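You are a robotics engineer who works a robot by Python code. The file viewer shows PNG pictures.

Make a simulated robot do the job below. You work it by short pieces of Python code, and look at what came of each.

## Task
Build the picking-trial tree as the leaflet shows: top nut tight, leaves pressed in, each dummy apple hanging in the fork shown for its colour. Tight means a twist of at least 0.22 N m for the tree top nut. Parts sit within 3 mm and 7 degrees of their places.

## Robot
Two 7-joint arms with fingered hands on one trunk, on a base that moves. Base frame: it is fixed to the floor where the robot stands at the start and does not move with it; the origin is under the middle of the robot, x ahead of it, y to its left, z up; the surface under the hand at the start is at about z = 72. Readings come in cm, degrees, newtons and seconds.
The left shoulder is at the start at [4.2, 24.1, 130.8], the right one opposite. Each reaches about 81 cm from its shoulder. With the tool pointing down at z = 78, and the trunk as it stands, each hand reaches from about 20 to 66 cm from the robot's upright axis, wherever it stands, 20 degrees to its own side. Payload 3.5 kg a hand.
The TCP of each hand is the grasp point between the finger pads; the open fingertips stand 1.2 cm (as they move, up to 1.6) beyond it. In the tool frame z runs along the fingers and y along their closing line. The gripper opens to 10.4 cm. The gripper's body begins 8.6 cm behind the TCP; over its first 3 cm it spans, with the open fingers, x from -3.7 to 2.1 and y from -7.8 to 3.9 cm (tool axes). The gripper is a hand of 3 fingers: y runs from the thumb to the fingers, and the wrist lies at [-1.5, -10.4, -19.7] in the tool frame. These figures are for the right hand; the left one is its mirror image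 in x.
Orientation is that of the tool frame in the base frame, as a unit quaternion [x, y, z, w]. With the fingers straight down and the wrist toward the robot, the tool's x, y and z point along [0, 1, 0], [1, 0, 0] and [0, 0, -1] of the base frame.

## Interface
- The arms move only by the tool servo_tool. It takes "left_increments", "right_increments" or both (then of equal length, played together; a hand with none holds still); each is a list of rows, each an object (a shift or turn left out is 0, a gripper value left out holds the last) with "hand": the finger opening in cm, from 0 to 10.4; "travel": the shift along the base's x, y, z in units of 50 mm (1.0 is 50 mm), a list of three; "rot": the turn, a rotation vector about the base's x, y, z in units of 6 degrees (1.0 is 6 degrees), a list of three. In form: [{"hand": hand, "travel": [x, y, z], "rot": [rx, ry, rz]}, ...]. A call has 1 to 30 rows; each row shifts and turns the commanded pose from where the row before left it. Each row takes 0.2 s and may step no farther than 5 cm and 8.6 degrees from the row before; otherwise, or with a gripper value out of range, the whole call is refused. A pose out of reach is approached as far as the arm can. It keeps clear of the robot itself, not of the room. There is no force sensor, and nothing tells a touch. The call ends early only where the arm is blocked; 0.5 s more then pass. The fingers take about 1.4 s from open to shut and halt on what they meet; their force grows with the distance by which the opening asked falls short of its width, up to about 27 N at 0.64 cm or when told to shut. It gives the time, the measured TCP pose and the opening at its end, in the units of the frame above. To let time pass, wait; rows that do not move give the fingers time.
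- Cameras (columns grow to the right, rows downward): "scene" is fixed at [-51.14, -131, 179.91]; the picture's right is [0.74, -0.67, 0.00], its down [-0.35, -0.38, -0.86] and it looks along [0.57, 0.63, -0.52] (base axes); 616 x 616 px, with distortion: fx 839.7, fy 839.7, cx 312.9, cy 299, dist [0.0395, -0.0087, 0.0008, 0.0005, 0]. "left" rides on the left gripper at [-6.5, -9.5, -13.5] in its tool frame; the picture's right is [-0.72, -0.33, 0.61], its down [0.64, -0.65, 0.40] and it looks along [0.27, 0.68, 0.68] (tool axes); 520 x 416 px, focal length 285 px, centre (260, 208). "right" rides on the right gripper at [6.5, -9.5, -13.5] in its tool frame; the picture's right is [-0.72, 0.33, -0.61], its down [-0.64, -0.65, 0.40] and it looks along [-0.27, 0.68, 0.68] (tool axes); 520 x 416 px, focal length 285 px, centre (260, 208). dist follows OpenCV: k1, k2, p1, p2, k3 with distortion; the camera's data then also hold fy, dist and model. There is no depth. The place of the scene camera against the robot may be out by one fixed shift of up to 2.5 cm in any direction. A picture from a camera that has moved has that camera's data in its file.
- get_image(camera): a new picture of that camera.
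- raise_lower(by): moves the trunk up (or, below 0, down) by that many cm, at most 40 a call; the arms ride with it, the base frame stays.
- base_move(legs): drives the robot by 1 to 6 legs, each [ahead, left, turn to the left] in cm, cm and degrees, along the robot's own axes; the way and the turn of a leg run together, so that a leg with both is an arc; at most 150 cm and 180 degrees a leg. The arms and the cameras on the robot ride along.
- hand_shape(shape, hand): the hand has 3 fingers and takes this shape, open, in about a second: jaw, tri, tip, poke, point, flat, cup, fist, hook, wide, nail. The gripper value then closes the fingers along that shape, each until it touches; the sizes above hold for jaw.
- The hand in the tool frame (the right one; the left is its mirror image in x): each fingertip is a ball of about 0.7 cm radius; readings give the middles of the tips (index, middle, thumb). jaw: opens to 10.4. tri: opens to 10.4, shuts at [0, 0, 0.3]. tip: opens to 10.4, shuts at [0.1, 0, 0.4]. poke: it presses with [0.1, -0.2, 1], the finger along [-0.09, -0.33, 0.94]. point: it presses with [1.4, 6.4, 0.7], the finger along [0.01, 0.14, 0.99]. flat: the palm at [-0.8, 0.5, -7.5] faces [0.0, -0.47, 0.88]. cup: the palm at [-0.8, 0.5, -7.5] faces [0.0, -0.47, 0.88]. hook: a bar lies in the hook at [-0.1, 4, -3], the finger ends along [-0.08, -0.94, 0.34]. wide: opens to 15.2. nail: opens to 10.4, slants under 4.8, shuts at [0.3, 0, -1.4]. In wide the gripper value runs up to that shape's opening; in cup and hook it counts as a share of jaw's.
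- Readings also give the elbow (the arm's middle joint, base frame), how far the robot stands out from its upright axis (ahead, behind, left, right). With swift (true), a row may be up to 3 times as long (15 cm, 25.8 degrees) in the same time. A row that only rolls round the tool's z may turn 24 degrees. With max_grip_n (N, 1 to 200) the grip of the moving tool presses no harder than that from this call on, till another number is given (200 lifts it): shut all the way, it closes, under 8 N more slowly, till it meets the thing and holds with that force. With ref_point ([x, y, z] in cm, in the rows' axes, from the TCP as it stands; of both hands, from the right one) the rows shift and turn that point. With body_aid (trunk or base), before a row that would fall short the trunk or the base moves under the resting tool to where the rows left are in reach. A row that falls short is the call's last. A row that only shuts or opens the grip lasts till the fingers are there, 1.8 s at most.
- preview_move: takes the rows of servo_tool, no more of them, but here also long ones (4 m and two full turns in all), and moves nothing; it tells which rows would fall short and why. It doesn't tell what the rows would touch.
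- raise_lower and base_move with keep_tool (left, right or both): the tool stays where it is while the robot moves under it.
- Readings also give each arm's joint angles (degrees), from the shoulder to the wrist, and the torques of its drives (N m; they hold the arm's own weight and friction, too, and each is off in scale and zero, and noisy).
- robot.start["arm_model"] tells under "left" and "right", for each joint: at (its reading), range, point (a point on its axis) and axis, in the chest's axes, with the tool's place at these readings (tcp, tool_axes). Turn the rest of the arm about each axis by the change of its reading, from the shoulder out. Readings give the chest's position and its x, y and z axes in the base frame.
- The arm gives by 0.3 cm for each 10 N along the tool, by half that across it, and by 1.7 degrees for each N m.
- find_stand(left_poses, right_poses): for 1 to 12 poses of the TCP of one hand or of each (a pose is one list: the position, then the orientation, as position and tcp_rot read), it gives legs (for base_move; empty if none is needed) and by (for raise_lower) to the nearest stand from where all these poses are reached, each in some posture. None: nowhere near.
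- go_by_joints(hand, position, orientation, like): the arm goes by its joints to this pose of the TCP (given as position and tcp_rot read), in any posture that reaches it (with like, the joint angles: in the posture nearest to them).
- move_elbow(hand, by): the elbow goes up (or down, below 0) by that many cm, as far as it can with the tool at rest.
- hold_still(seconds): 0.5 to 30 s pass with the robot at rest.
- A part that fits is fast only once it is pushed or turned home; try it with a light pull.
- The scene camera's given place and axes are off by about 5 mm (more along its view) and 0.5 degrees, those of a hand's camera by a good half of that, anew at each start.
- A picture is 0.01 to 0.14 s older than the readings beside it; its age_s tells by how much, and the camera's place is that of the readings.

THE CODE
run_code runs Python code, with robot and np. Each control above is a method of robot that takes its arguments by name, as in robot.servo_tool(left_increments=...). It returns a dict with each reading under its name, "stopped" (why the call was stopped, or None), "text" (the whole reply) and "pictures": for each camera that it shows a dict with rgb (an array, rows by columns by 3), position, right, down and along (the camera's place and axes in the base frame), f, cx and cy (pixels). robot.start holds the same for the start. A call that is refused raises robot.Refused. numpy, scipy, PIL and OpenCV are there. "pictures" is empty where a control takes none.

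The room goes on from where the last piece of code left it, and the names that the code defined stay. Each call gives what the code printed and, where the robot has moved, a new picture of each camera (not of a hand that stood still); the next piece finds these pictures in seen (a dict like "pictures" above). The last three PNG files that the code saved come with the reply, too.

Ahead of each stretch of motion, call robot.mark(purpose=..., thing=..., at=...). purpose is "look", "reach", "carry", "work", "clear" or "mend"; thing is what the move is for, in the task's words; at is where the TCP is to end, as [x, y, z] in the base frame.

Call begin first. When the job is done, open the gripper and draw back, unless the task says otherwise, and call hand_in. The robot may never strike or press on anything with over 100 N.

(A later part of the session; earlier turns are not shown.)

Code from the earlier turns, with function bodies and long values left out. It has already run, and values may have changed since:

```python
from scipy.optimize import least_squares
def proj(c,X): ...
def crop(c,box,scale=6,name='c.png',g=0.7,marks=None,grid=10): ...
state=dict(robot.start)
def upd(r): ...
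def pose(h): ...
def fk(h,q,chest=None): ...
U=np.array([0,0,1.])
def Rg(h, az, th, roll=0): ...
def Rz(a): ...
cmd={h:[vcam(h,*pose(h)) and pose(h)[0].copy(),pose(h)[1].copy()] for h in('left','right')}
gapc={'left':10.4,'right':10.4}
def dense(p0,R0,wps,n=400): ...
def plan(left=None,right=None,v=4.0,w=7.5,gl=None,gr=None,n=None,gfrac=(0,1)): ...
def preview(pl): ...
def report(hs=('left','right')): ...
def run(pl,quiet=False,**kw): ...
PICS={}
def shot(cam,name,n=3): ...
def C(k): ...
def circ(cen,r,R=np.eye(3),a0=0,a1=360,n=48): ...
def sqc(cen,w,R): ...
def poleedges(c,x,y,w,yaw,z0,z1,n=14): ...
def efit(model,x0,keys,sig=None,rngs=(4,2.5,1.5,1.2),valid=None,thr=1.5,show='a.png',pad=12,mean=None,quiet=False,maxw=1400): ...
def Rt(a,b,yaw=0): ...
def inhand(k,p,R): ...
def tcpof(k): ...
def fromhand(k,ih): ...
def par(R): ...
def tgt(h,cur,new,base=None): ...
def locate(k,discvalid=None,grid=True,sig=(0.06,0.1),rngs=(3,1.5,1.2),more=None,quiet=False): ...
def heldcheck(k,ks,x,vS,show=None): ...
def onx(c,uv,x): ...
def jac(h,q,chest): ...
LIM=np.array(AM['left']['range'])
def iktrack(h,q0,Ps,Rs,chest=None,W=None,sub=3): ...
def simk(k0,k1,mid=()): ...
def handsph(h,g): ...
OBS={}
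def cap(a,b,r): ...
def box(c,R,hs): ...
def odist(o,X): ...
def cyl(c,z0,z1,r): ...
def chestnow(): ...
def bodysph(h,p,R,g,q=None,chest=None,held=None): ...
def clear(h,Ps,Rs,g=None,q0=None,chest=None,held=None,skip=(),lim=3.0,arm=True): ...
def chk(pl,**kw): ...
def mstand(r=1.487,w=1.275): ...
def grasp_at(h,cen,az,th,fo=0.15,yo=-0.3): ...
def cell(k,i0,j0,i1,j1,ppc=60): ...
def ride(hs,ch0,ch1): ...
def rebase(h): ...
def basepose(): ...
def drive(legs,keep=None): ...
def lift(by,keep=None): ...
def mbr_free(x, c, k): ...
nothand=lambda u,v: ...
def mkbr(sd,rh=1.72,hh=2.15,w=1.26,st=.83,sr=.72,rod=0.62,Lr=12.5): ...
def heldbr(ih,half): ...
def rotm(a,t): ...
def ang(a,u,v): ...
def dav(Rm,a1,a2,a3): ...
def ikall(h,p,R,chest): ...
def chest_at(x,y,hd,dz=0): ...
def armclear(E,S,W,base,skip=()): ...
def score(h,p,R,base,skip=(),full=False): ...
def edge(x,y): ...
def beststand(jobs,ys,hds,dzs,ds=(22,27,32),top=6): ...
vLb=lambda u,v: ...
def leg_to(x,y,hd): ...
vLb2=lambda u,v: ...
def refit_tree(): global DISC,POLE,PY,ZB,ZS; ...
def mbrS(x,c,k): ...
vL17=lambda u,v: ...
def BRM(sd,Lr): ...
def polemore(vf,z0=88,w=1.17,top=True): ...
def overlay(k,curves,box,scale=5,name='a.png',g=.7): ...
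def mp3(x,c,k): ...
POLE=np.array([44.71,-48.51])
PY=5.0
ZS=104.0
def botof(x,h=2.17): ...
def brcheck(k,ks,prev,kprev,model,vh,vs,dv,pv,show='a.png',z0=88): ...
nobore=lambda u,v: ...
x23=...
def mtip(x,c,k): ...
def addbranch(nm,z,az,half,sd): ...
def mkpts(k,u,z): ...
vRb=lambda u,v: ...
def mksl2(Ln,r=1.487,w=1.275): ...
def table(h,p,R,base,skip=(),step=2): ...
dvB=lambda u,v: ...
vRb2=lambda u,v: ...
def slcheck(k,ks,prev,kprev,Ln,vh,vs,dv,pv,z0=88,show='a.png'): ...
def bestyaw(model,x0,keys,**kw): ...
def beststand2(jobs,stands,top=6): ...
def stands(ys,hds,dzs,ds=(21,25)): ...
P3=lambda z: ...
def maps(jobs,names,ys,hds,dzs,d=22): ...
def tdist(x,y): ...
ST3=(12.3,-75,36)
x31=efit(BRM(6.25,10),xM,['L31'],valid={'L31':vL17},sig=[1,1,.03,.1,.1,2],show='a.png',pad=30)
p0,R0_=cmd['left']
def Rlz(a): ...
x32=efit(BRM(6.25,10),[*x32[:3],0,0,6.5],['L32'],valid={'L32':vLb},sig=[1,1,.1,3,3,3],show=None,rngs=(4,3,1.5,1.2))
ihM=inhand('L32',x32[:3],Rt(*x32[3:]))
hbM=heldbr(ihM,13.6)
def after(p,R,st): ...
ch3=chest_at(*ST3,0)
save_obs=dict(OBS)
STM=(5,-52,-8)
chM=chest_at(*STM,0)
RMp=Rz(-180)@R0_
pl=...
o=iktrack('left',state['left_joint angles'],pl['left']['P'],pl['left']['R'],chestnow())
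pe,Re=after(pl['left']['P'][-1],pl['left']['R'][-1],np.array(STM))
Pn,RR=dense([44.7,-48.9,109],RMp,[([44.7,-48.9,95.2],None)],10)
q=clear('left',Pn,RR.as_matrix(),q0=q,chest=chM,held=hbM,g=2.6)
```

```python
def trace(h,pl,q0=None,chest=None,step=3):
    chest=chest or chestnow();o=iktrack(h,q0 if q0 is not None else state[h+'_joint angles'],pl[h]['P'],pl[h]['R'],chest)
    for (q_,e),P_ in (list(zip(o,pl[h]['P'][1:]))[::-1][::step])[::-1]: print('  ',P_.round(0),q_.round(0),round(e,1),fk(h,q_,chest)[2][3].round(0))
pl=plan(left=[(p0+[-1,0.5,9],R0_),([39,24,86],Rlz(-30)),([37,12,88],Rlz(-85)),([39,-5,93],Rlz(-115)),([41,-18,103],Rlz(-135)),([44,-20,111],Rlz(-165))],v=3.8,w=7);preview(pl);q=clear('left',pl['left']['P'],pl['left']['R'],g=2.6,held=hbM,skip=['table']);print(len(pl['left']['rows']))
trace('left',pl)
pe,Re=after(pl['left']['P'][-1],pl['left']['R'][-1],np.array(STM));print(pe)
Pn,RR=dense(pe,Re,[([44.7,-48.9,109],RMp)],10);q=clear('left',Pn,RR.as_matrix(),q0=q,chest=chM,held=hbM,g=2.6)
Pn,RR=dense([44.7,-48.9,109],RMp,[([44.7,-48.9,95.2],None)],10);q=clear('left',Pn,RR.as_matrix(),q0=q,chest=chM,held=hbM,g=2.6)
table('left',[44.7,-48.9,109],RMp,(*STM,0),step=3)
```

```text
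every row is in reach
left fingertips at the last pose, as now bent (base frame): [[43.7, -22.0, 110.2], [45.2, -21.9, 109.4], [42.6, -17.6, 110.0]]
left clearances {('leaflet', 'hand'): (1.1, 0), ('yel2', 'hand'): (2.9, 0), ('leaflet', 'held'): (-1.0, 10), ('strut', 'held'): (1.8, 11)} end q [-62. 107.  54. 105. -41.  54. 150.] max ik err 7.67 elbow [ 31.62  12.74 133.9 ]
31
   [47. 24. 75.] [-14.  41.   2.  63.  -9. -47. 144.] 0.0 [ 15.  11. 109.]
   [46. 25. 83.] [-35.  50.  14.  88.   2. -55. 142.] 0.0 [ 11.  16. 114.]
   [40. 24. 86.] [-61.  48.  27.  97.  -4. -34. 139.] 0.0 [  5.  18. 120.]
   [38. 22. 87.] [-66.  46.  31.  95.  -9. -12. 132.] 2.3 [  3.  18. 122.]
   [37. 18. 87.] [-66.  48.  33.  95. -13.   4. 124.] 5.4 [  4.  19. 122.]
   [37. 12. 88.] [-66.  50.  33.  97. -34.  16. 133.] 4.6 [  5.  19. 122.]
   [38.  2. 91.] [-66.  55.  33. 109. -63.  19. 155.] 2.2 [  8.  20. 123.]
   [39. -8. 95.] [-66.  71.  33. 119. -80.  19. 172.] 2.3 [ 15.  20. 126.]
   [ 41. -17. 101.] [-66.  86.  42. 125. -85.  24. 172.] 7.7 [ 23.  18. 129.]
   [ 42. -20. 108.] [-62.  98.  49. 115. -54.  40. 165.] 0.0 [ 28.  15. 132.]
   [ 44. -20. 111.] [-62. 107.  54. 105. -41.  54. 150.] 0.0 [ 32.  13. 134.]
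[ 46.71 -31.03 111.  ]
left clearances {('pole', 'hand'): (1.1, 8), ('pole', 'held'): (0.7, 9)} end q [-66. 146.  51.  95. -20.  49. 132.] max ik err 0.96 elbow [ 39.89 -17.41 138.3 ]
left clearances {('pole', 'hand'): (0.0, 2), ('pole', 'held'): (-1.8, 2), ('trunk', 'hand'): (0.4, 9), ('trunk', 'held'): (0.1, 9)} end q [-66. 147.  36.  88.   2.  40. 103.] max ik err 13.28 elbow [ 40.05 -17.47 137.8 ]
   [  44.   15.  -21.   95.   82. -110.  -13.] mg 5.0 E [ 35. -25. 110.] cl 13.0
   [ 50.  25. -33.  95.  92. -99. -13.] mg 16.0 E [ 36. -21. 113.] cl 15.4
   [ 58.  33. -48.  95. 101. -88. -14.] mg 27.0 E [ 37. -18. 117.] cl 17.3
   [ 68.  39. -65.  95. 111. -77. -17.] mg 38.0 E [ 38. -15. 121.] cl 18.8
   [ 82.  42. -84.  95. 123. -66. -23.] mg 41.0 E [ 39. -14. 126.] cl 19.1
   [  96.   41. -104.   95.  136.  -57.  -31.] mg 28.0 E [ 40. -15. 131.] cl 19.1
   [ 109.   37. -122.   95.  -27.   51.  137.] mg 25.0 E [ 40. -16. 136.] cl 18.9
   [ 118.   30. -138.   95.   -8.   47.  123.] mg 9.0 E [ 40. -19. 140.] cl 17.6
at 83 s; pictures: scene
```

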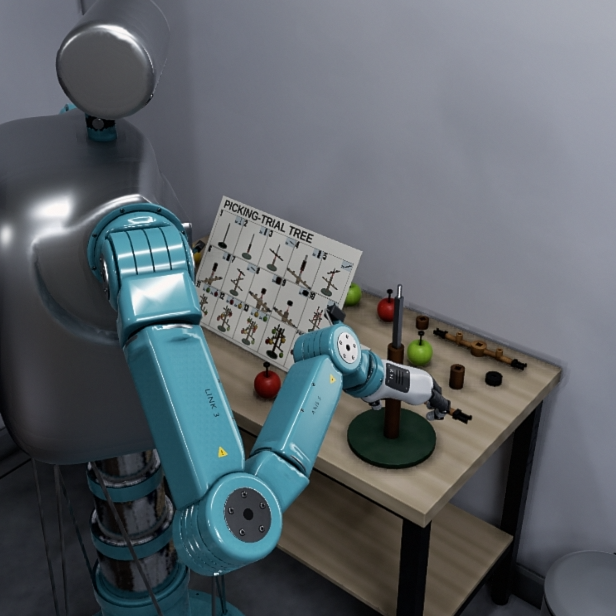

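```python
def margins(o): 
    Q=np.array([q for q,e in o]);return round(float(np.minimum(Q-LIM[:,0],LIM[:,1]-Q).min()),0),round(max(e for q,e in o),1),round(float(np.abs(Q[:,5]).min()),0)
mid=(np.array([44,25,103.]),Rlz(-12))
Pa,Ra=dense(*mid,[([46,18,109],Rlz(-55)),([47,3,111],Rlz(-115)),([46,-14,111],Rlz(-160))],20);Ra=Ra.as_matrix()
pe,Re=after(Pa[-1],Ra[-1],np.array(STM));Pb,Rb=dense(pe,Re,[([44.7,-48.9,109],RMp),([44.7,-48.9,95.2],RMp)],16);Rb=Rb.as_matrix();print(pe)
q,mg,E,S,W=ikall('left',*mid,chestnow())
for i in range(0,72,2):
    if mg[i]>0 and E[i][2]<125:
        o=iktrack('left',q[i],Pa,Ra,chestnow(),sub=1);o2=iktrack('left',o[-1][0],Pb,Rb,chM,sub=1);print(q[i].round(0),E[i].round(0),margins(o),margins(o2),o2[-1][0].round(0))
```

```text
[ 47.22 -24.72 111.  ]
[-41.  35.  59. 118.  22. -75.  94.] [  4.  14. 113.] (11.0, np.float64(0.0), 58.0) (0.0, np.float64(14.7), 39.0) [-66. 147.  44.  89. 164. -39. -66.]
[-50.  39.  59. 118.  24. -72. 102.] [  4.  16. 117.] (0.0, np.float64(0.0), 50.0) (0.0, np.float64(14.7), 39.0) [-66. 147.  44.  89. 164. -39. -66.]
[ 121.  136. -121.  118.   26.  -68.  111.] [  4.  18. 120.] (10.0, np.float64(0.0), 40.0) (22.0, np.float64(0.0), 48.0) [  83.   34. -112.   84.  139.  -48.  -48.]
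[ 111.  132. -119.  118.   27.  -64.  120.] [  4.  19. 124.] (13.0, np.float64(0.0), 29.0) (29.0, np.float64(0.0), 51.0) [  79.   35. -105.   84.  132.  -51.  -44.]
[ 83.  16. 110. 118. -27. -66. -36.] [ 41. -10. 125.] (0.0, np.float64(2.8), 75.0) (0.0, np.float64(6.8), 81.0) [ 103.  -23.  147.   84.  -92.  -81. -119.]
[ 75.  13. 106. 118. -25. -70. -28.] [ 40. -11. 121.] (0.0, np.float64(4.4), 79.0) (0.0, np.float64(6.8), 81.0) [ 103.  -23.  147.   84.  -92.  -81. -119.]
[ 66.  11. 102. 118. -23. -74. -19.] [ 38. -11. 117.] (0.0, np.float64(6.7), 82.0) (0.0, np.float64(6.8), 81.0) [ 103.  -23.  147.   84.  -92.  -81. -119.]
[ 58.  10.  98. 118. -21. -77. -11.] [ 36. -11. 114.] (0.0, np.float64(11.5), 85.0) (0.0, np.float64(6.8), 81.0) [ 103.  -23.  147.   84.  -92.  -81. -119.]
[ 50.   9.  94. 118. -18. -80.  -2.] [ 34. -10. 111.] (0.0, np.float64(10.5), 88.0) (0.0, np.float64(0.0), 101.0) [  33.   14.  -23.   84.   71. -101.  -34.]
[ 41.   8.  89. 118. -15. -83.   6.] [ 31.  -9. 108.] (0.0, np.float64(6.1), 90.0) (0.0, np.float64(0.0), 101.0) [  33.   14.  -23.   84.   71. -101.  -34.]
[ 33.   9.  85. 118. -11. -84.  15.] [ 28.  -8. 106.] (0.0, np.float64(3.6), 91.0) (0.0, np.float64(0.0), 101.0) [  33.   14.  -23.   84.   71. -101.  -34.]
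[ 25.  10.  81. 118.  -7. -86.  24.] [ 24.  -6. 104.] (0.0, np.float64(2.1), 91.0) (0.0, np.float64(0.0), 101.0) [  33.   14.  -23.   84.   71. -101.  -34.]
[ 16.  11.  77. 118.  -3. -87.  33.] [ 21.  -4. 103.] (0.0, np.float64(1.0), 91.0) (0.0, np.float64(0.0), 101.0) [  33.   14.  -23.   84.   71. -101.  -34.]
[  8.  14.  73. 118.   1. -87.  42.] [ 18.  -2. 102.] (0.0, np.float64(0.3), 90.0) (0.0, np.float64(0.0), 101.0) [  33.   14.  -23.   84.   71. -101.  -34.]
[  0.  16.  69. 118.   5. -86.  51.] [ 15.   1. 103.] (4.0, np.float64(0.0), 88.0) (5.0, np.float64(0.0), 98.0) [ 34.  16. -26.  84.  74. -98. -33.]
[ -8.  19.  66. 118.   9. -85.  59.] [ 12.   4. 104.] (15.0, np.float64(0.0), 86.0) (13.0, np.float64(0.0), 92.0) [ 37.  21. -34.  84.  81. -92. -32.]
[-16.  23.  64. 118.  13. -83.  68.] [  9.   6. 105.] (25.0, np.float64(0.0), 82.0) (20.0, np.float64(0.0), 86.0) [ 41.  25. -42.  84.  87. -86. -31.]
[-24.  27.  61. 118.  16. -81.  77.] [  7.   9. 107.] (25.0, np.float64(0.0), 70.0) (27.0, np.float64(0.0), 76.0) [ 46.  30. -52.  84.  93. -80. -31.]
[-32.  31.  60. 118.  19. -78.  85.] [  6.  12. 110.] (12.0, np.float64(0.0), 54.0) (0.0, np.float64(14.7), 39.0) [-66. 147.  44.  89. 164. -39. -66.]
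at 83 s; pictures: none, as the robot has not moved
```

```python
robot.mark(purpose='carry',thing='middle branch',at=[44.7,-48.9,95.2])
pl=plan(left=[(p0+[-0.7,0.5,7],R0_),mid],v=3.5);preview(pl);r=run(pl)
def elbow_to(h,z):
    by=z-state[h+'_elbow'][2];r=upd(robot.move_elbow(hand=h,by=float(by)));print('elbow',r['stopped'],'t',state['t']);report([h])
L33=shot('left','L33')
p,R=fromhand('L33',ihM);print(p,par(R),state['left_fingertips'])
x33=efit(BRM(6.25,10),[*p,*par(R)],['L33'],valid={'L33':vLb2},sig=[1,1,.2,3,3,3],show='a.png',pad=30,rngs=(5,3,1.5,1.2))
```

```text
every row is in reach
left fingertips at the last pose, as now bent (base frame): [[44.9, 26.8, 102.8], [43.6, 27.4, 102.0], [43.8, 22.4, 102.6]]
left read [ 43.99  24.82 102.92] read-cmd [-0.01 -0.18 -0.08] rot err [ 0.05  0.14 -0.13] gap 2.51 q [-48.8, 38.8, 58.3, 118.6, 24.1, -71.9, 101.5] elbow [3.7, 16.12, 116.38]
[ 43.52  24.53 103.26] [np.float64(-0.5980715476434105), np.float64(0.742384361146066), np.float64(-4.692183983637245)] [[-0.57, 1.69, 0.37], [1.1, 1.86, 0.3], [0.03, -2.3, 0.33]]
fit [43.395, 24.621, 103.013, 7.976, -3.166, -4.936] sd [0.009, 0.02, 0.039, 0.546, 0.497, 0.22] {'L33': (48, 0.25)}
at 85 s; pictures: scene, left, a.png
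```

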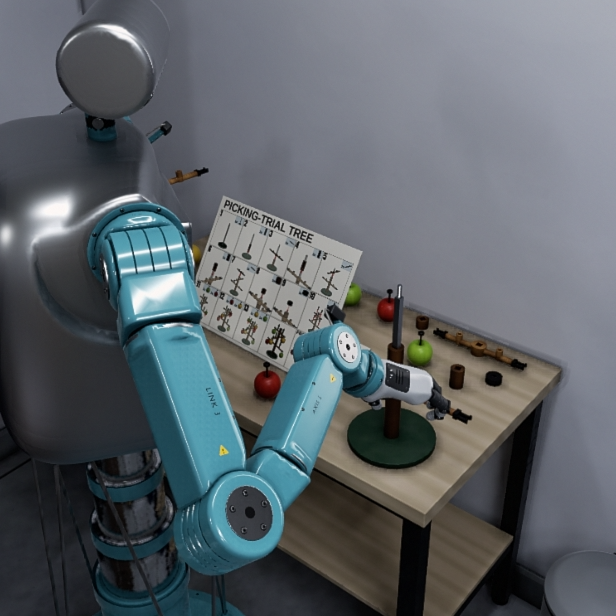

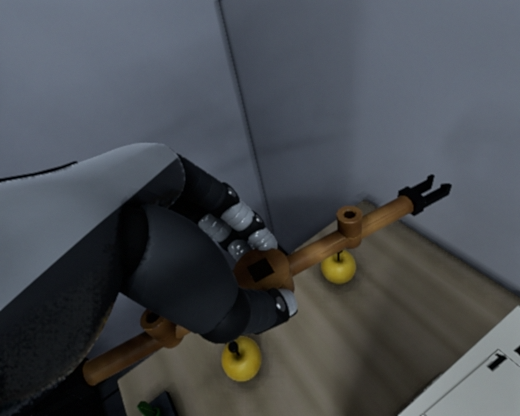

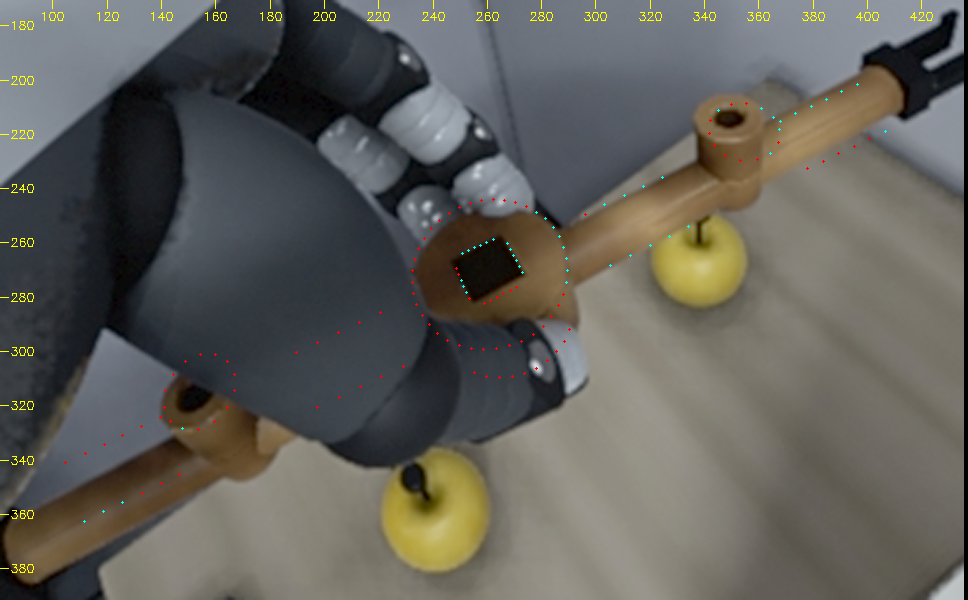

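```python
crop(L33,(215,215,315,320),9,'b.png',g=.55)
def pnp(k,pts,x0):
    c=C(k);Xl=np.array([p[0] for p in pts],float);uv=np.array([p[1] for p in pts],float)
    r=least_squares(lambda x:(proj(c,x[:3]+Xl@Rt(*x[3:6]).T)-uv).ravel(),x0);print('pnp',r.x,np.abs(r.fun).max());return r.x
w_=.63
xq=pnp('L33',[((6.25,0,.8),(349.3,214.3)),((-6.25,0,.8),(152,317)),((w_,w_,0),(266.3,257.3)),((-w_,w_,0),(246.8,266.5)),((-w_,-w_,0),(254.8,281.8)),((w_,-w_,0),(274,272))],x33)
x33=efit(BRM(6.25,10),xq,['L33'],valid={'L33':lambda u,v:vLb2(u,v)&~((v<252)&(u<280))},sig=[1,1,.2,3,3,3],show='a.png',pad=30,rngs=(2.5,1.5,1.2))
ih=inhand('L33',x33[:3],Rt(*x33[3:]));tips=np.array(state['left_fingertips']);print('tips in hub frame',(tips-ih[0])@ih[1])
ih0=inhand('L23',x23[:3],Rt(*x23[3:]));print('long: ',(np.array(PICS['L23']['tips'])-ih0[0])@ih0[1])
```

```text
pnp [ 43.39  24.58 103.15  -3.28   0.1   -1.02] 1.041789375664564
fit [43.395, 24.64, 103.061, -4.474, -0.83, -1.467] sd [0.007, 0.014, 0.025, 0.365, 0.268, 0.171] {'L33': (77, 0.21)}
tips in hub frame [[ 1.18  1.88 -0.23]
 [-0.29  2.25 -0.95]
 [ 0.24 -2.01 -0.77]]
long:  [[ 0.97  1.88 -0.61]
 [-0.5   2.25 -1.28]
 [ 0.22 -2.11 -0.72]]
at 85 s; pictures: b.png, a.png
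```

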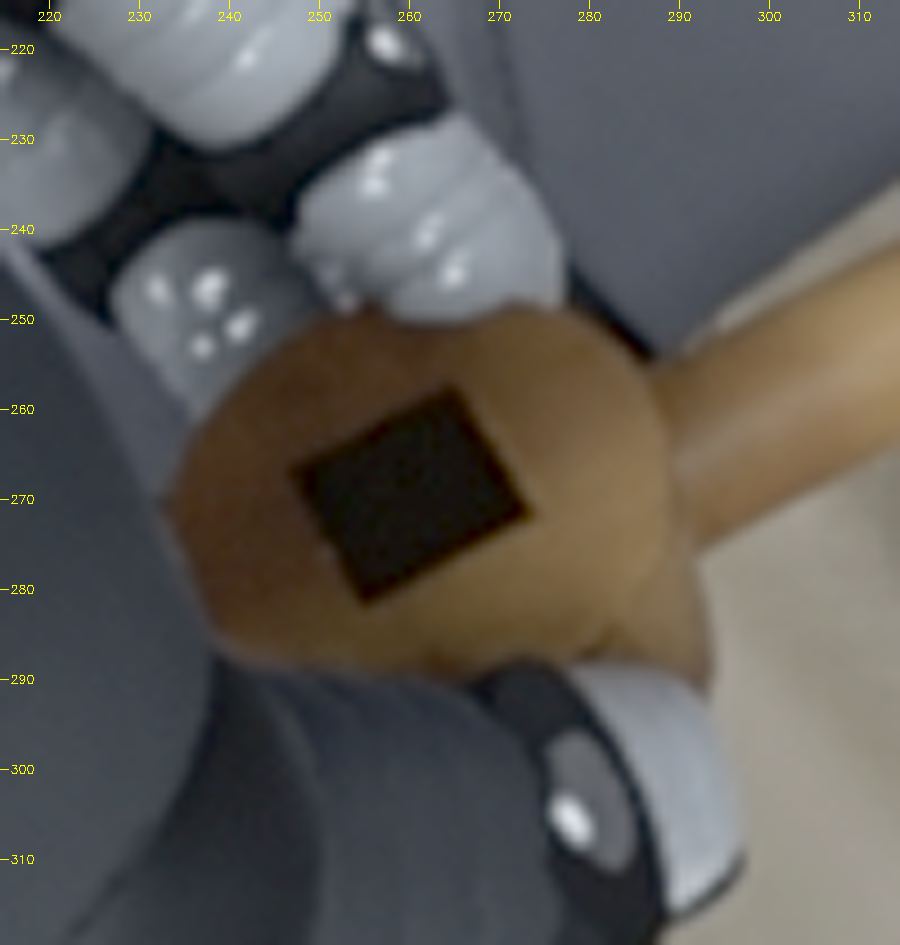

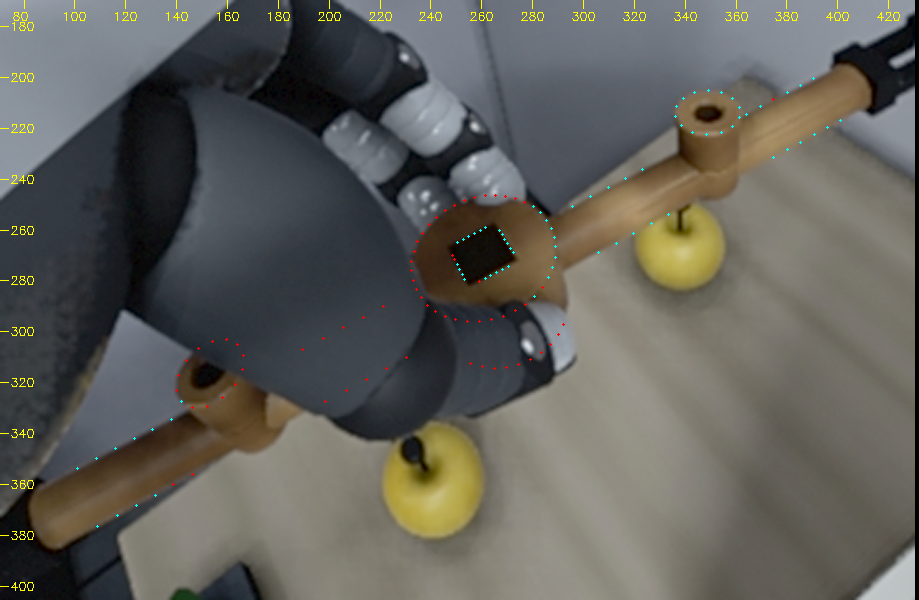

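```python
ihM=ih;hbM=heldbr(ihM,13.6)
r=upd(robot.move_elbow(hand='left',by=float(106.3-state['left_elbow'][2])));report(['left'])
pl=plan(left=[([46,18,109],Rlz(-55)),([47,3,111],Rlz(-115)),([46,-14,111],Rlz(-160))],v=3.5,w=7);preview(pl);q=clear('left',pl['left']['P'],pl['left']['R'],g=2.6,held=hbM);trace('left',pl,step=5)
```

```text
left read [ 44.09  25.07 102.92] read-cmd [ 0.09  0.07 -0.08] rot err [ 0.06 -0.08 -0.24] gap 2.51 q [-20.0, 24.5, 62.4, 118.4, 14.7, -82.0, 72.1] elbow [8.44, 7.7, 106.33]
every row is in reach
left fingertips at the last pose, as now bent (base frame): [[46.0, -15.7, 110.8], [47.4, -15.3, 110.0], [44.9, -11.9, 110.6]]
left clearances {} end q [ 23.  64.  -5. 100. 108. -86. -15.] max ik err 0.0 elbow [ 28.11  12.83 119.26]
   [ 45.  22. 106.] [-25.  29.  69. 119.  35. -80.  57.] 0.0 [  8.  10. 109.]
   [ 46.  16. 110.] [-28.  37.  72. 114.  65. -80.  30.] 0.0 [  9.  13. 111.]
   [ 47.   8. 111.] [-24.  47.  63. 107.  85. -85.   9.] 0.0 [ 13.  15. 114.]
   [ 47.  -3. 111.] [-13.  60.  39. 103. 101. -85.  -7.] 0.0 [ 20.  16. 117.]
   [ 46. -14. 111.] [ 23.  64.  -5. 100. 108. -86. -15.] 0.0 [ 28.  13. 119.]
at 87 s; pictures: scene
```

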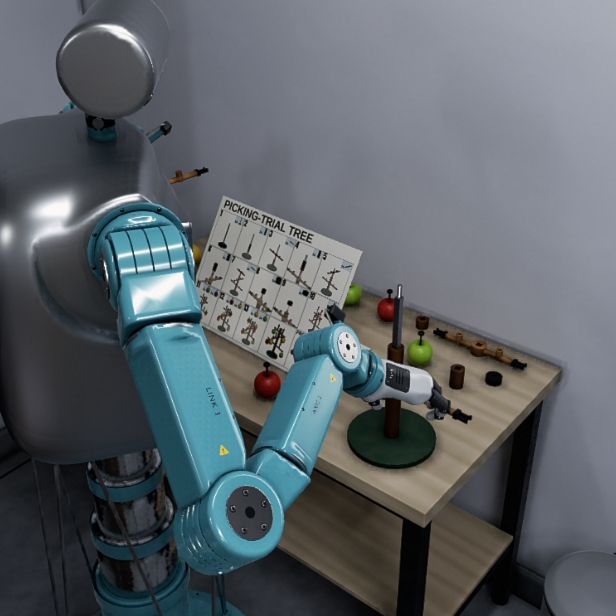

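```python
r=run(pl,max_grip_n=12)
STM=(4,-44,-12)
print(after(*pose('left'),np.array(STM))[0],after(*pose('right'),np.array(STM))[0])
r=drive(leg_to(*STM));rebase('left');rebase('right')
L34=shot('left','L34');S34=shot('scene','S34');R34=shot('right','R34')
locate('L34')
p,R=fromhand('L34',ihM);print(p,par(R),state['left_fingertips'])
vLm=lambda u,v:vLb2(u,v)&~((v<252)&(u<280))
x34=efit(BRM(6.25,10),[*p,*par(R)],['L34'],valid={'L34':vLm},sig=[1,1,.2,3,3,3],show='a.png',pad=30,rngs=(5,3,1.5,1.2))
```

```text
left read [ 46.15 -14.02 111.11] read-cmd [ 0.15 -0.02  0.11] rot err [-0.04 -0.23 -0.24] gap 2.59 q [23.7, 63.3, -5.4, 99.9, 107.9, -86.7, -15.1] elbow [28.12, 12.53, 119.0]
[ 48.17 -19.73 111.11] [ 38.18 -74.37 100.03]
base [ -1.51 -30.42 -21.8 ] -> [  3.97 -43.51 -12.1 ] stopped None chest [6.18, -44.39, 131.13] t 93.7
left read [ 48.05 -19.89 110.83] read-cmd [ 0.02 -0.57 -0.17] rot err [ 0.05 -0.11  0.1 ] gap 2.59 q [23.4, 63.4, -5.2, 100.1, 107.9, -86.6, -15.0] elbow [25.93, 3.53, 119.0]
right read [ 38.1  -74.41 100.1 ] read-cmd [ 0.03 -0.63  0.1 ] rot err [0.16 0.16 0.2 ] gap 6.76 q [1.2, 53.3, -22.3, 138.5, 15.5, -69.9, 91.0] elbow [0.17, -91.77, 112.1]
locate L34 [ 0.01 -0.1   0.   -0.15 -0.09  0.06] [59] med 0.02
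[ 48.01 -19.57 111.13] [np.float64(2.5568529051827085), np.float64(3.549183307193811), np.float64(-139.64414400827278)] [[-0.7, 1.57, 0.41], [1.14, 1.75, 0.4], [0.03, -2.3, 0.33]]
fit [48.055, -19.616, 111.073, 1.248, 4.283, -140.28] sd [0.012, 0.025, 0.045, 0.384, 0.328, 0.255] {'L34': (78, 0.21)}
at 94 s; pictures: scene, right, left, a.png
```

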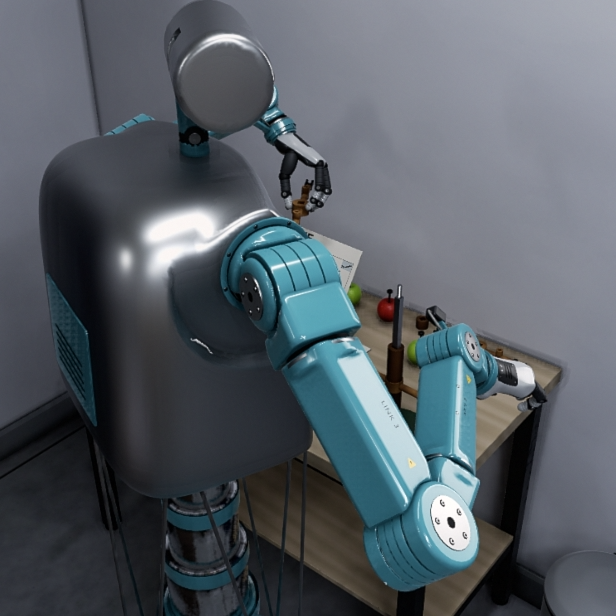

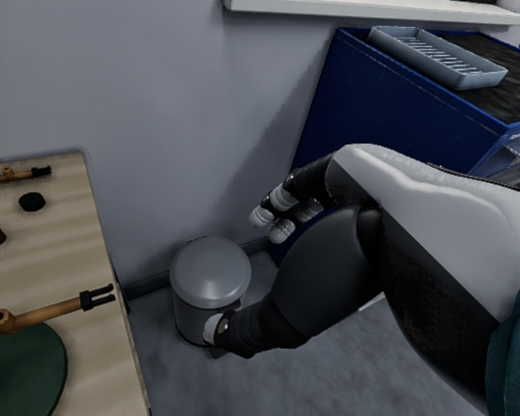

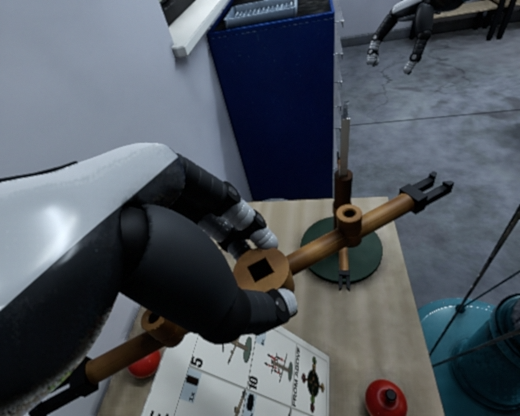

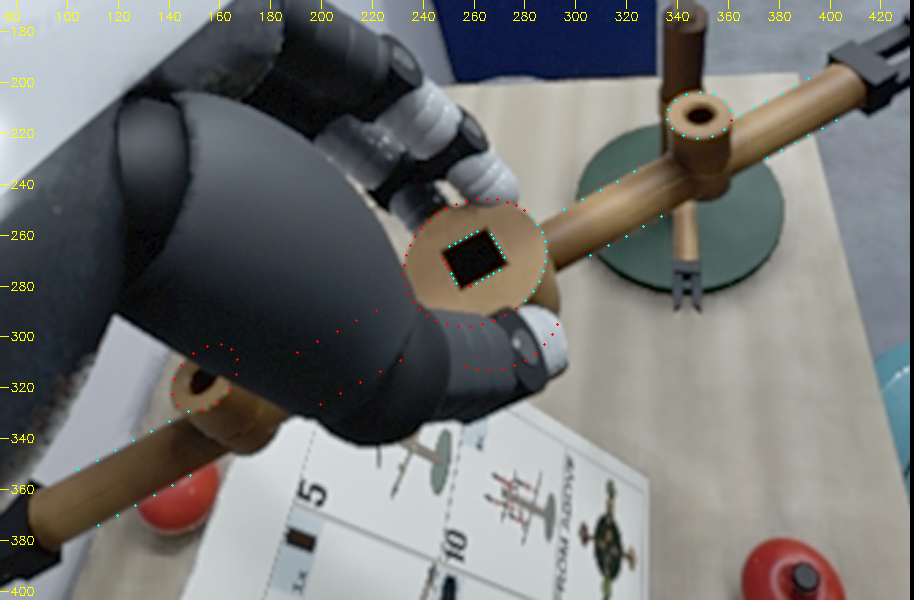

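```python
cur=botof(x34);ihM=inhand('L34',x34[:3],Rt(*x34[3:]))
w=tgt('left',cur,([POLE[0]+3.6,POLE[1]+0.3,107.4],Rz(PY-180)),base=tcpof('L34'))
pl=plan(left=[w],v=3.3,w=6);preview(pl);clear('left',pl['left']['P'],pl['left']['R'],held=hbM,g=2.5)
r=run(pl)
L35=shot('left','L35');S35=shot('scene','S35')
crop(L35,(220,220,400,416),4,'b.png');crop(S35,(340,200,470,330),6,'c.png')
```

```text
every row is in reach
left fingertips at the last pose, as now bent (base frame): [[47.1, -50.0, 109.5], [48.8, -50.2, 108.6], [47.8, -46.1, 109.0]]
left clearances {('pole', 'held'): (0.7, 11), ('pole', 'hand'): (2.8, 10)} end q [ 58.  18. -40.  80.  91. -93. -22.] max ik err 0.0 elbow [ 39.32 -18.85 115.98]
left read [ 47.86 -48.37 109.35] read-cmd [-0.14  0.06  0.04] rot err [-0.02  0.15 -0.02] gap 2.61 q [58.1, 18.3, -39.4, 79.5, 91.1, -93.7, -22.3] elbow [39.23, -18.64, 115.98]
at 96 s; pictures: scene, left, b.png, c.png
```

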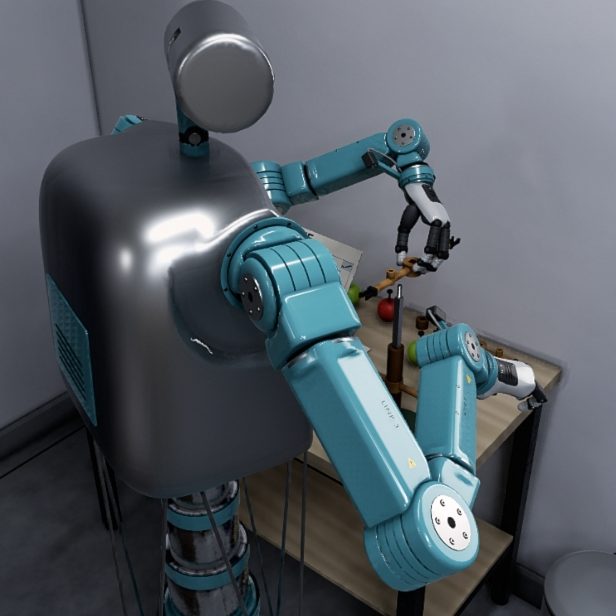

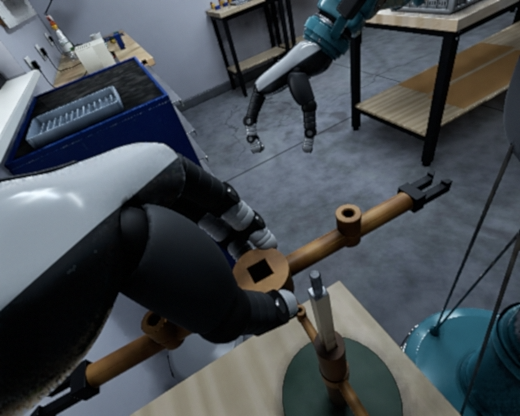

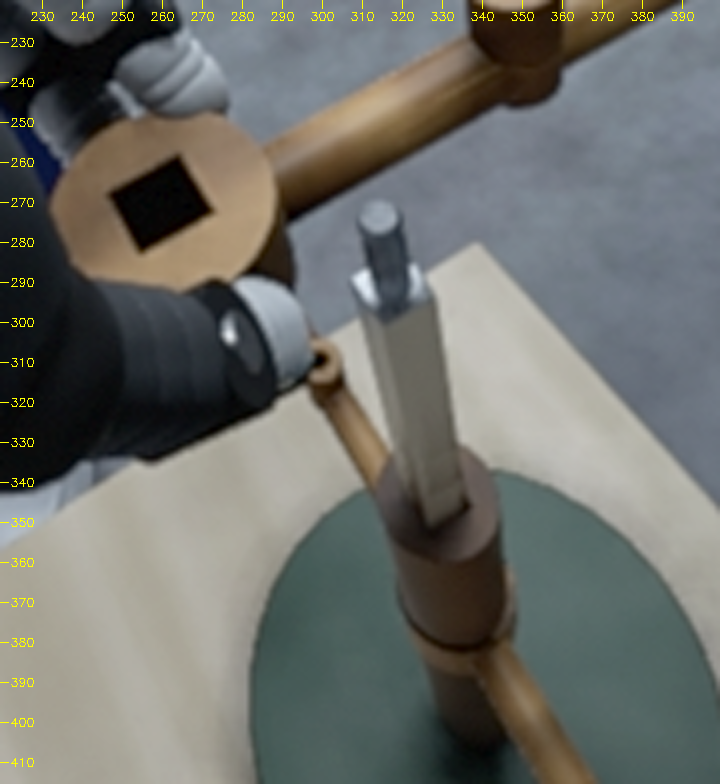

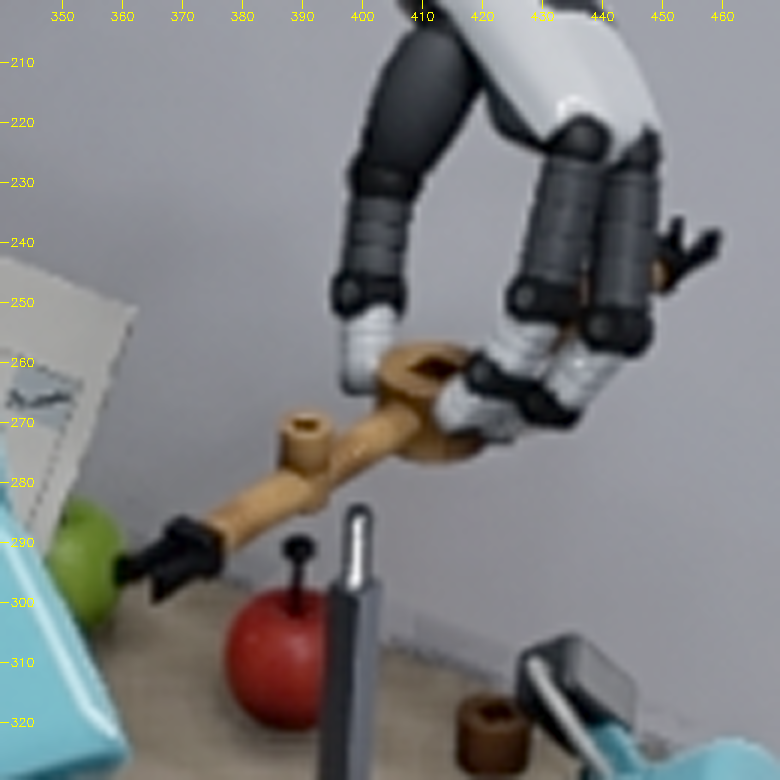

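```python
ALL=lambda u,v:np.ones(len(u),bool)
def morefull(z0,vf=ALL,tip=True):
    def more(c):
        L=[(poleedges(c,POLE[0],POLE[1],1.16,PY,z0+.6,ZS-.5,14),vf),(circ([*POLE,z0],1.49,n=24),vf)]
        if tip: L.append((circ([*POLE,106.36],.335,n=16),vf))
        return L
    return more
locate('L35',lambda u,v:(u<308)|(u>348),grid=False,more=morefull(93.46),sig=(.12,.2))
overlay('L35',[circ([*POLE,106.36],.335)[0],circ([*POLE,93.46],1.49)[0],np.array([q+U*ZS for q in sqc([*POLE,0],1.17,Rz(PY))*2])],(295,260,360,370),7,'b.png')
p,R=fromhand('L35',ihM);print(p,par(R))
vSm=lambda u,v:(u<411)&(v>264)&~((u>395)&(v>283))|((u<416)&(u>404)&(v<262))|((u<419)&(u>405)&(v>273.5)&(v<280))
xa_=efit(BRM(6.25,10),[*p,*par(R)],['L35','S35'],valid={'L35':vLm,'S35':vSm},sig=[1,1,.3,3,3,3],show='a.png',pad=12,rngs=(4,2,1.5,1.2))
xb_=efit(BRM(6.25,10),xa_,['L35'],valid={'L35':vLm},sig=[1,1,.3,3,3,3],show=None,rngs=(1.5,1.2));x35=(xa_+xb_)/2;print(botof(x35)[0])
```

```text
locate L35 [ 0.19 -0.15  0.1  -0.11 -0.05 -0.  ] [55, 38, 20, 15] med 0.14
[ 47.97 -48.34 109.58] [np.float64(0.02012183095497827), np.float64(0.22309034876851783), np.float64(-175.1283915076273)]
fit [48.024, -48.247, 109.615, -0.836, 0.122, -174.17] sd [0.005, 0.006, 0.008, 0.252, 0.099, 0.067] {'L35': (77, 0.19), 'S35': (65, 0.1)}
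fit [48.025, -48.246, 109.613, -0.974, 0.327, -174.313] sd [0.006, 0.011, 0.016, 0.276, 0.221, 0.148] {'L35': (77, 0.14)}
[ 48.02 -48.28 107.44]
at 96 s; pictures: b.png, a.png
```

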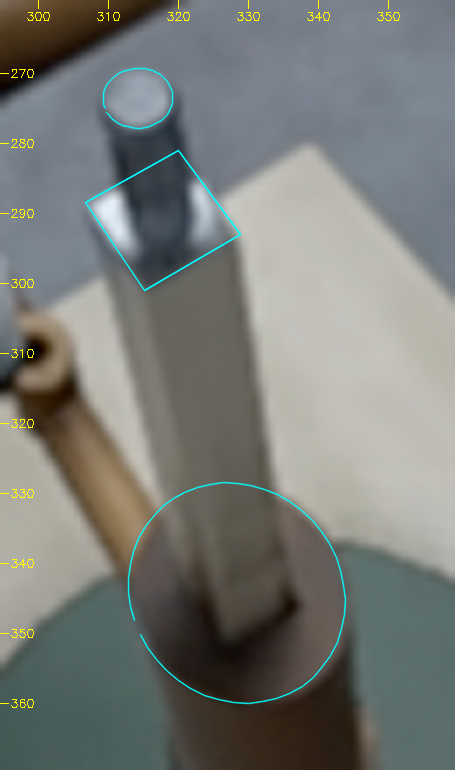

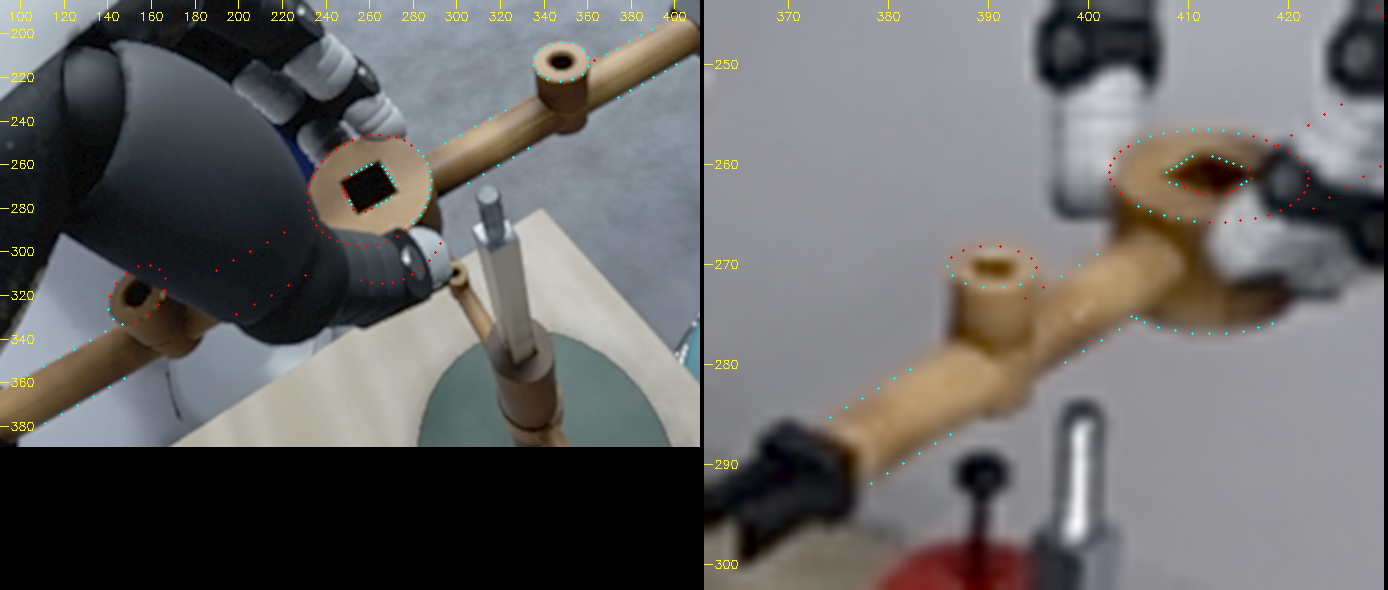

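```python
cur=botof(x35);Rm=Rz(PY-180)
r=run(plan(left=[tgt('left',cur,([*POLE,107.25],Rm)),tgt('left',cur,([*POLE,106.7],Rm)),tgt('left',cur,([*POLE,104.3],Rm))],v=0.9))
L36=shot('left','L36');S36=shot('scene','S36')
locate('L36',lambda u,v:(u<285)&(v>350)|(u>330),grid=False,more=morefull(93.46,lambda u,v:(v>322)|((v<276)&(u<272))),sig=(.12,.2))
p,R=fromhand('L36',inhand('L35',x35[:3],Rt(*x35[3:])));print(p,par(R))
vS2=lambda u,v:(u<392)&(v>284)|((u<403)&(u>392)&(v<284))
xa_=efit(BRM(6.25,10),[*p,*par(R)],['L36','S36'],valid={'L36':vLm,'S36':vS2},sig=[1,1,.3,3,3,3],show='a.png',pad=12,rngs=(3,2,1.5,1.2))
xb_=efit(BRM(6.25,10),xa_,['L36'],valid={'L36':vLm},sig=[1,1,.3,3,3,3],show=None,rngs=(1.5,1.2));x36=(xa_+xb_)/2;print(botof(x36)[0])
t1=efit(mtip,[*POLE,106.36,.32],['L36'],sig=[1,1,.01,.05],rngs=(3,1.5,1),show='c.png')
```

```text
left read [ 44.6  -48.59 106.32] read-cmd [-0.08  0.1   0.16] rot err [ 0.26  0.09 -0.24] gap 2.61 q [52.4, 19.6, -41.1, 87.1, 88.6, -91.1, -20.0] elbow [37.66, -17.8, 113.45]
locate L36 [ 0.12 -0.23  0.11 -0.02 -0.23  0.09] [47, 7, 19, 4] med 0.11
[ 44.87 -48.56 106.44] [np.float64(0.12789295783185756), np.float64(0.05937106686088792), np.float64(-175.0361981512241)]
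fit [44.889, -48.512, 106.512, 0.35, 0.441, -174.732] sd [0.005, 0.008, 0.012, 0.252, 0.121, 0.078] {'L36': (76, 0.15), 'S36': (46, 0.16)}
fit [44.885, -48.55, 106.449, 0.096, 0.658, -174.863] sd [0.006, 0.011, 0.017, 0.274, 0.226, 0.149] {'L36': (76, 0.12)}
[ 44.87 -48.52 104.31]
fit [44.816, -48.494, 106.36, 0.325] sd [0.006, 0.01, 0.01, 0.005] {'L36': (24, 0.07)}
at 99 s; pictures: scene, left, a.png, c.png
```

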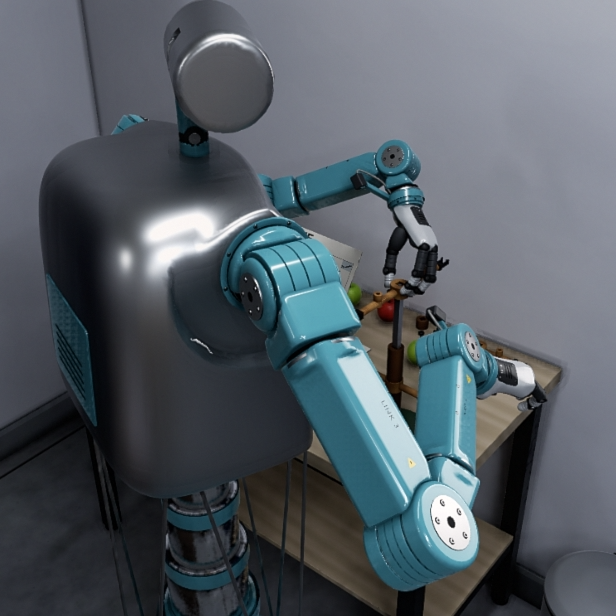

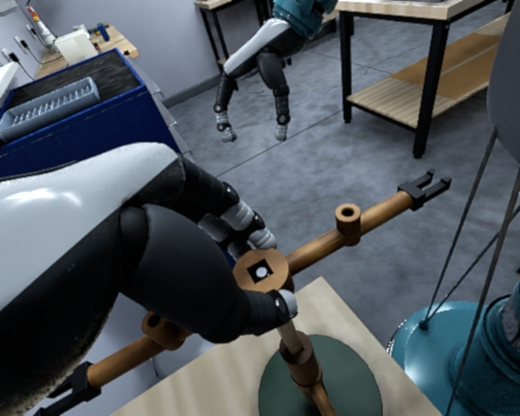

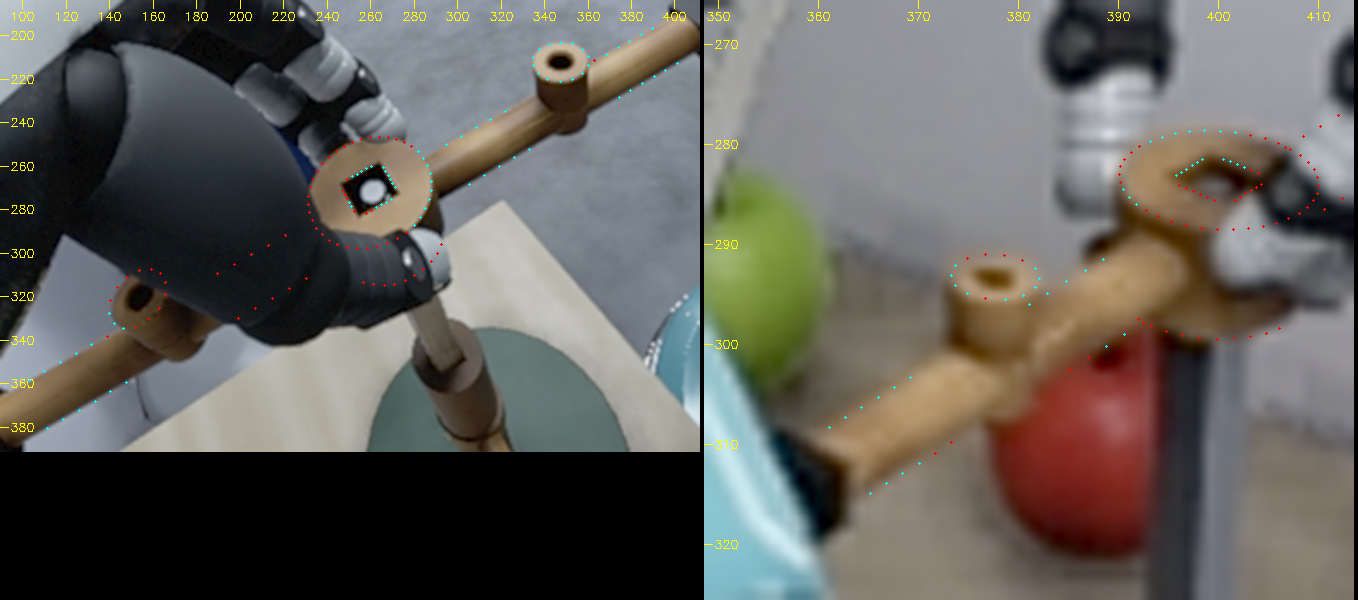

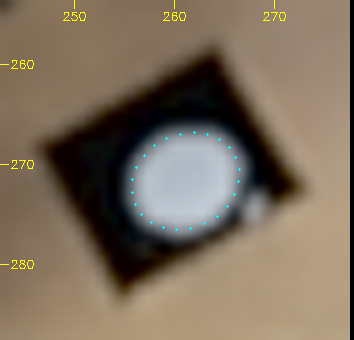

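```python
p0,R0_=cmd['left'];d=np.array([-0.07,0.02,0])
r=run(plan(left=[(p0+d+[0,0,-0.15],R0_),(p0+d+[0,0,-1.0],R0_)],v=0.35))
L37=shot('left','L37');S37=shot('scene','S37')
locate('L37',lambda u,v:(u<285)&(v>350)|(u>330),grid=False,more=morefull(93.46,lambda u,v:(v>322),tip=False),sig=(.12,.2))
p,R=fromhand('L37',inhand('L36',x36[:3],Rt(*x36[3:])));print(p,par(R))
x37=efit(BRM(6.25,10),[*p,*par(R)],['L37','S37'],valid={'L37':lambda u,v:vLm(u,v)&((u>272)|(u<150)),'S37':lambda u,v:(u<392)&(v>289)},sig=[1,1,.3,3,3,3],show='a.png',pad=12,rngs=(3,2,1.5,1.2));print(botof(x37)[0],state['left_joint torques'])
```

```text
left read [ 44.57 -48.66 105.32] read-cmd [-0.04  0.01  0.16] rot err [ 0.26  0.09 -0.24] gap 2.61 q [51.4, 19.8, -41.4, 86.9, 88.1, -90.4, -21.0] elbow [37.45, -17.67, 112.97]
locate L37 [ 0.09 -0.15  0.12 -0.03 -0.21  0.14] [46, 9, 19] med 0.09
[ 44.76 -48.5  105.58] [np.float64(0.3246167432551119), np.float64(0.5502958112314338), np.float64(-174.72839018370826)]
fit [44.75, -48.525, 105.553, -0.168, -0.198, -174.74] sd [0.006, 0.009, 0.016, 0.276, 0.142, 0.09] {'L37': (60, 0.13), 'S37': (26, 0.12)}
[ 44.76 -48.53 103.38] [12.58, -0.64, 3.96, 3.52, 0.65, 0.25, 0.05]
at 100 s; pictures: scene, left, a.png
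```

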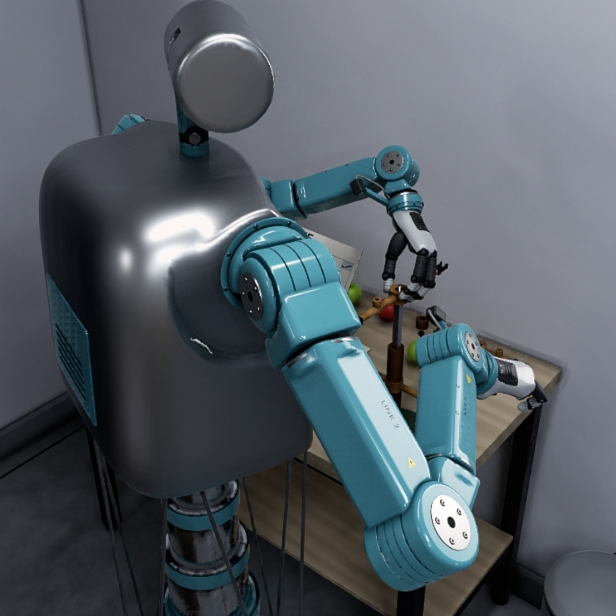

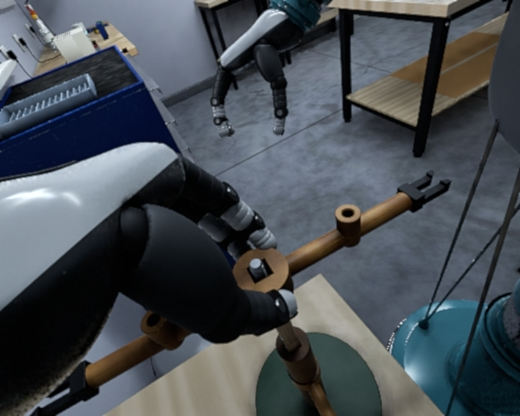

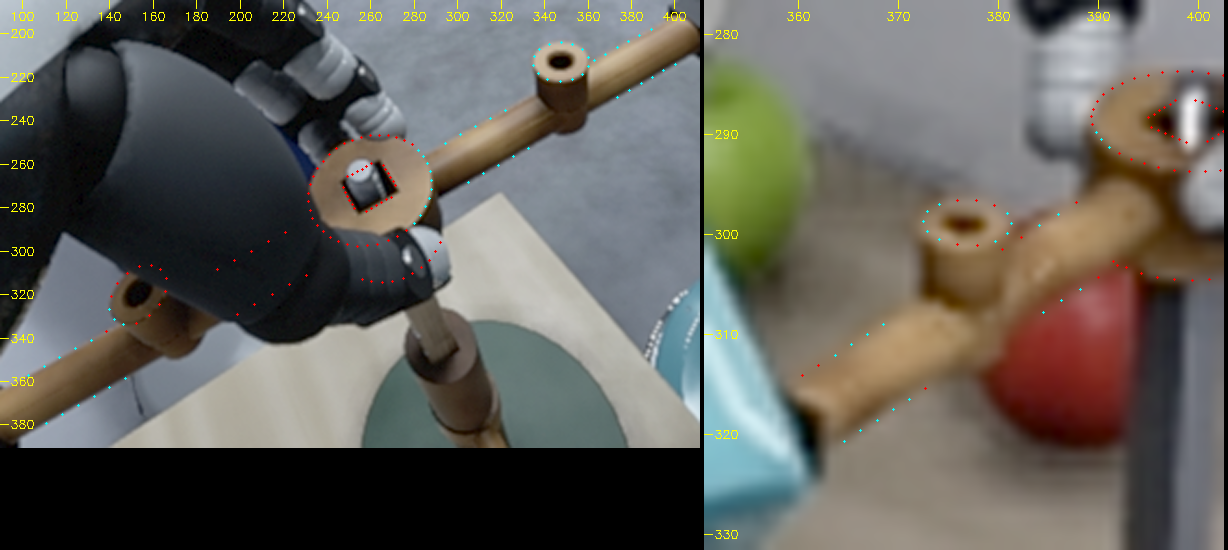

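```python
p0,R0_=cmd['left']
pl=plan(left=[(p0+[-0.03,0,-9.95],R0_)],v=1.8);preview(pl);r=run(pl)
L38=shot('left','L38');S38=shot('scene','S38')
locate('L38',lambda u,v:(u<250)&(v>350)|(u>320),grid=False,more=polemore(lambda u,v:(v<240)&(v>20),z0=97,top=False),sig=(.12,.2))
p,R=fromhand('L38',inhand('L37',x37[:3],Rt(*x37[3:])));print(p,par(R))
x38=efit(BRM(6.25,10),[*p,*par(R)],['L38'],valid={'L38':lambda u,v:vLm(u,v)&((u>272)|(u<150))},sig=[1,1,.3,3,3,3],show='a.png',pad=12,rngs=(3,2,1.5,1.2));print(botof(x38)[0],state['left_joint torques'])
```

```text
every row is in reach
left fingertips at the last pose, as now bent (base frame): [[43.8, -50.2, 95.4], [45.3, -50.5, 94.6], [44.5, -46.2, 94.9]]
left read [ 44.63 -48.71  95.41] read-cmd [ 0.05 -0.04  0.2 ] rot err [ 0.29  0.21 -0.13] gap 2.63 q [44.4, 17.8, -44.2, 76.6, 83.8, -83.6, -34.4] elbow [35.24, -18.62, 110.25]
locate L38 [-0.   -0.06  0.13 -0.22 -0.09  0.08] [47, 5] med 0.08
[ 44.76 -48.51  95.72] [np.float64(-0.39468914798780164), np.float64(-0.10782404173396228), np.float64(-174.82855038049578)]
fit [44.771, -48.496, 95.754, -0.528, 0.16, -174.594] sd [0.008, 0.011, 0.017, 0.32, 0.264, 0.171] {'L38': (59, 0.19)}
[ 44.76 -48.52  93.58] [11.14, -0.6, 2.96, 3.13, 0.27, 0.15, -0.05]
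at 101 s; pictures: scene, left, a.png
```

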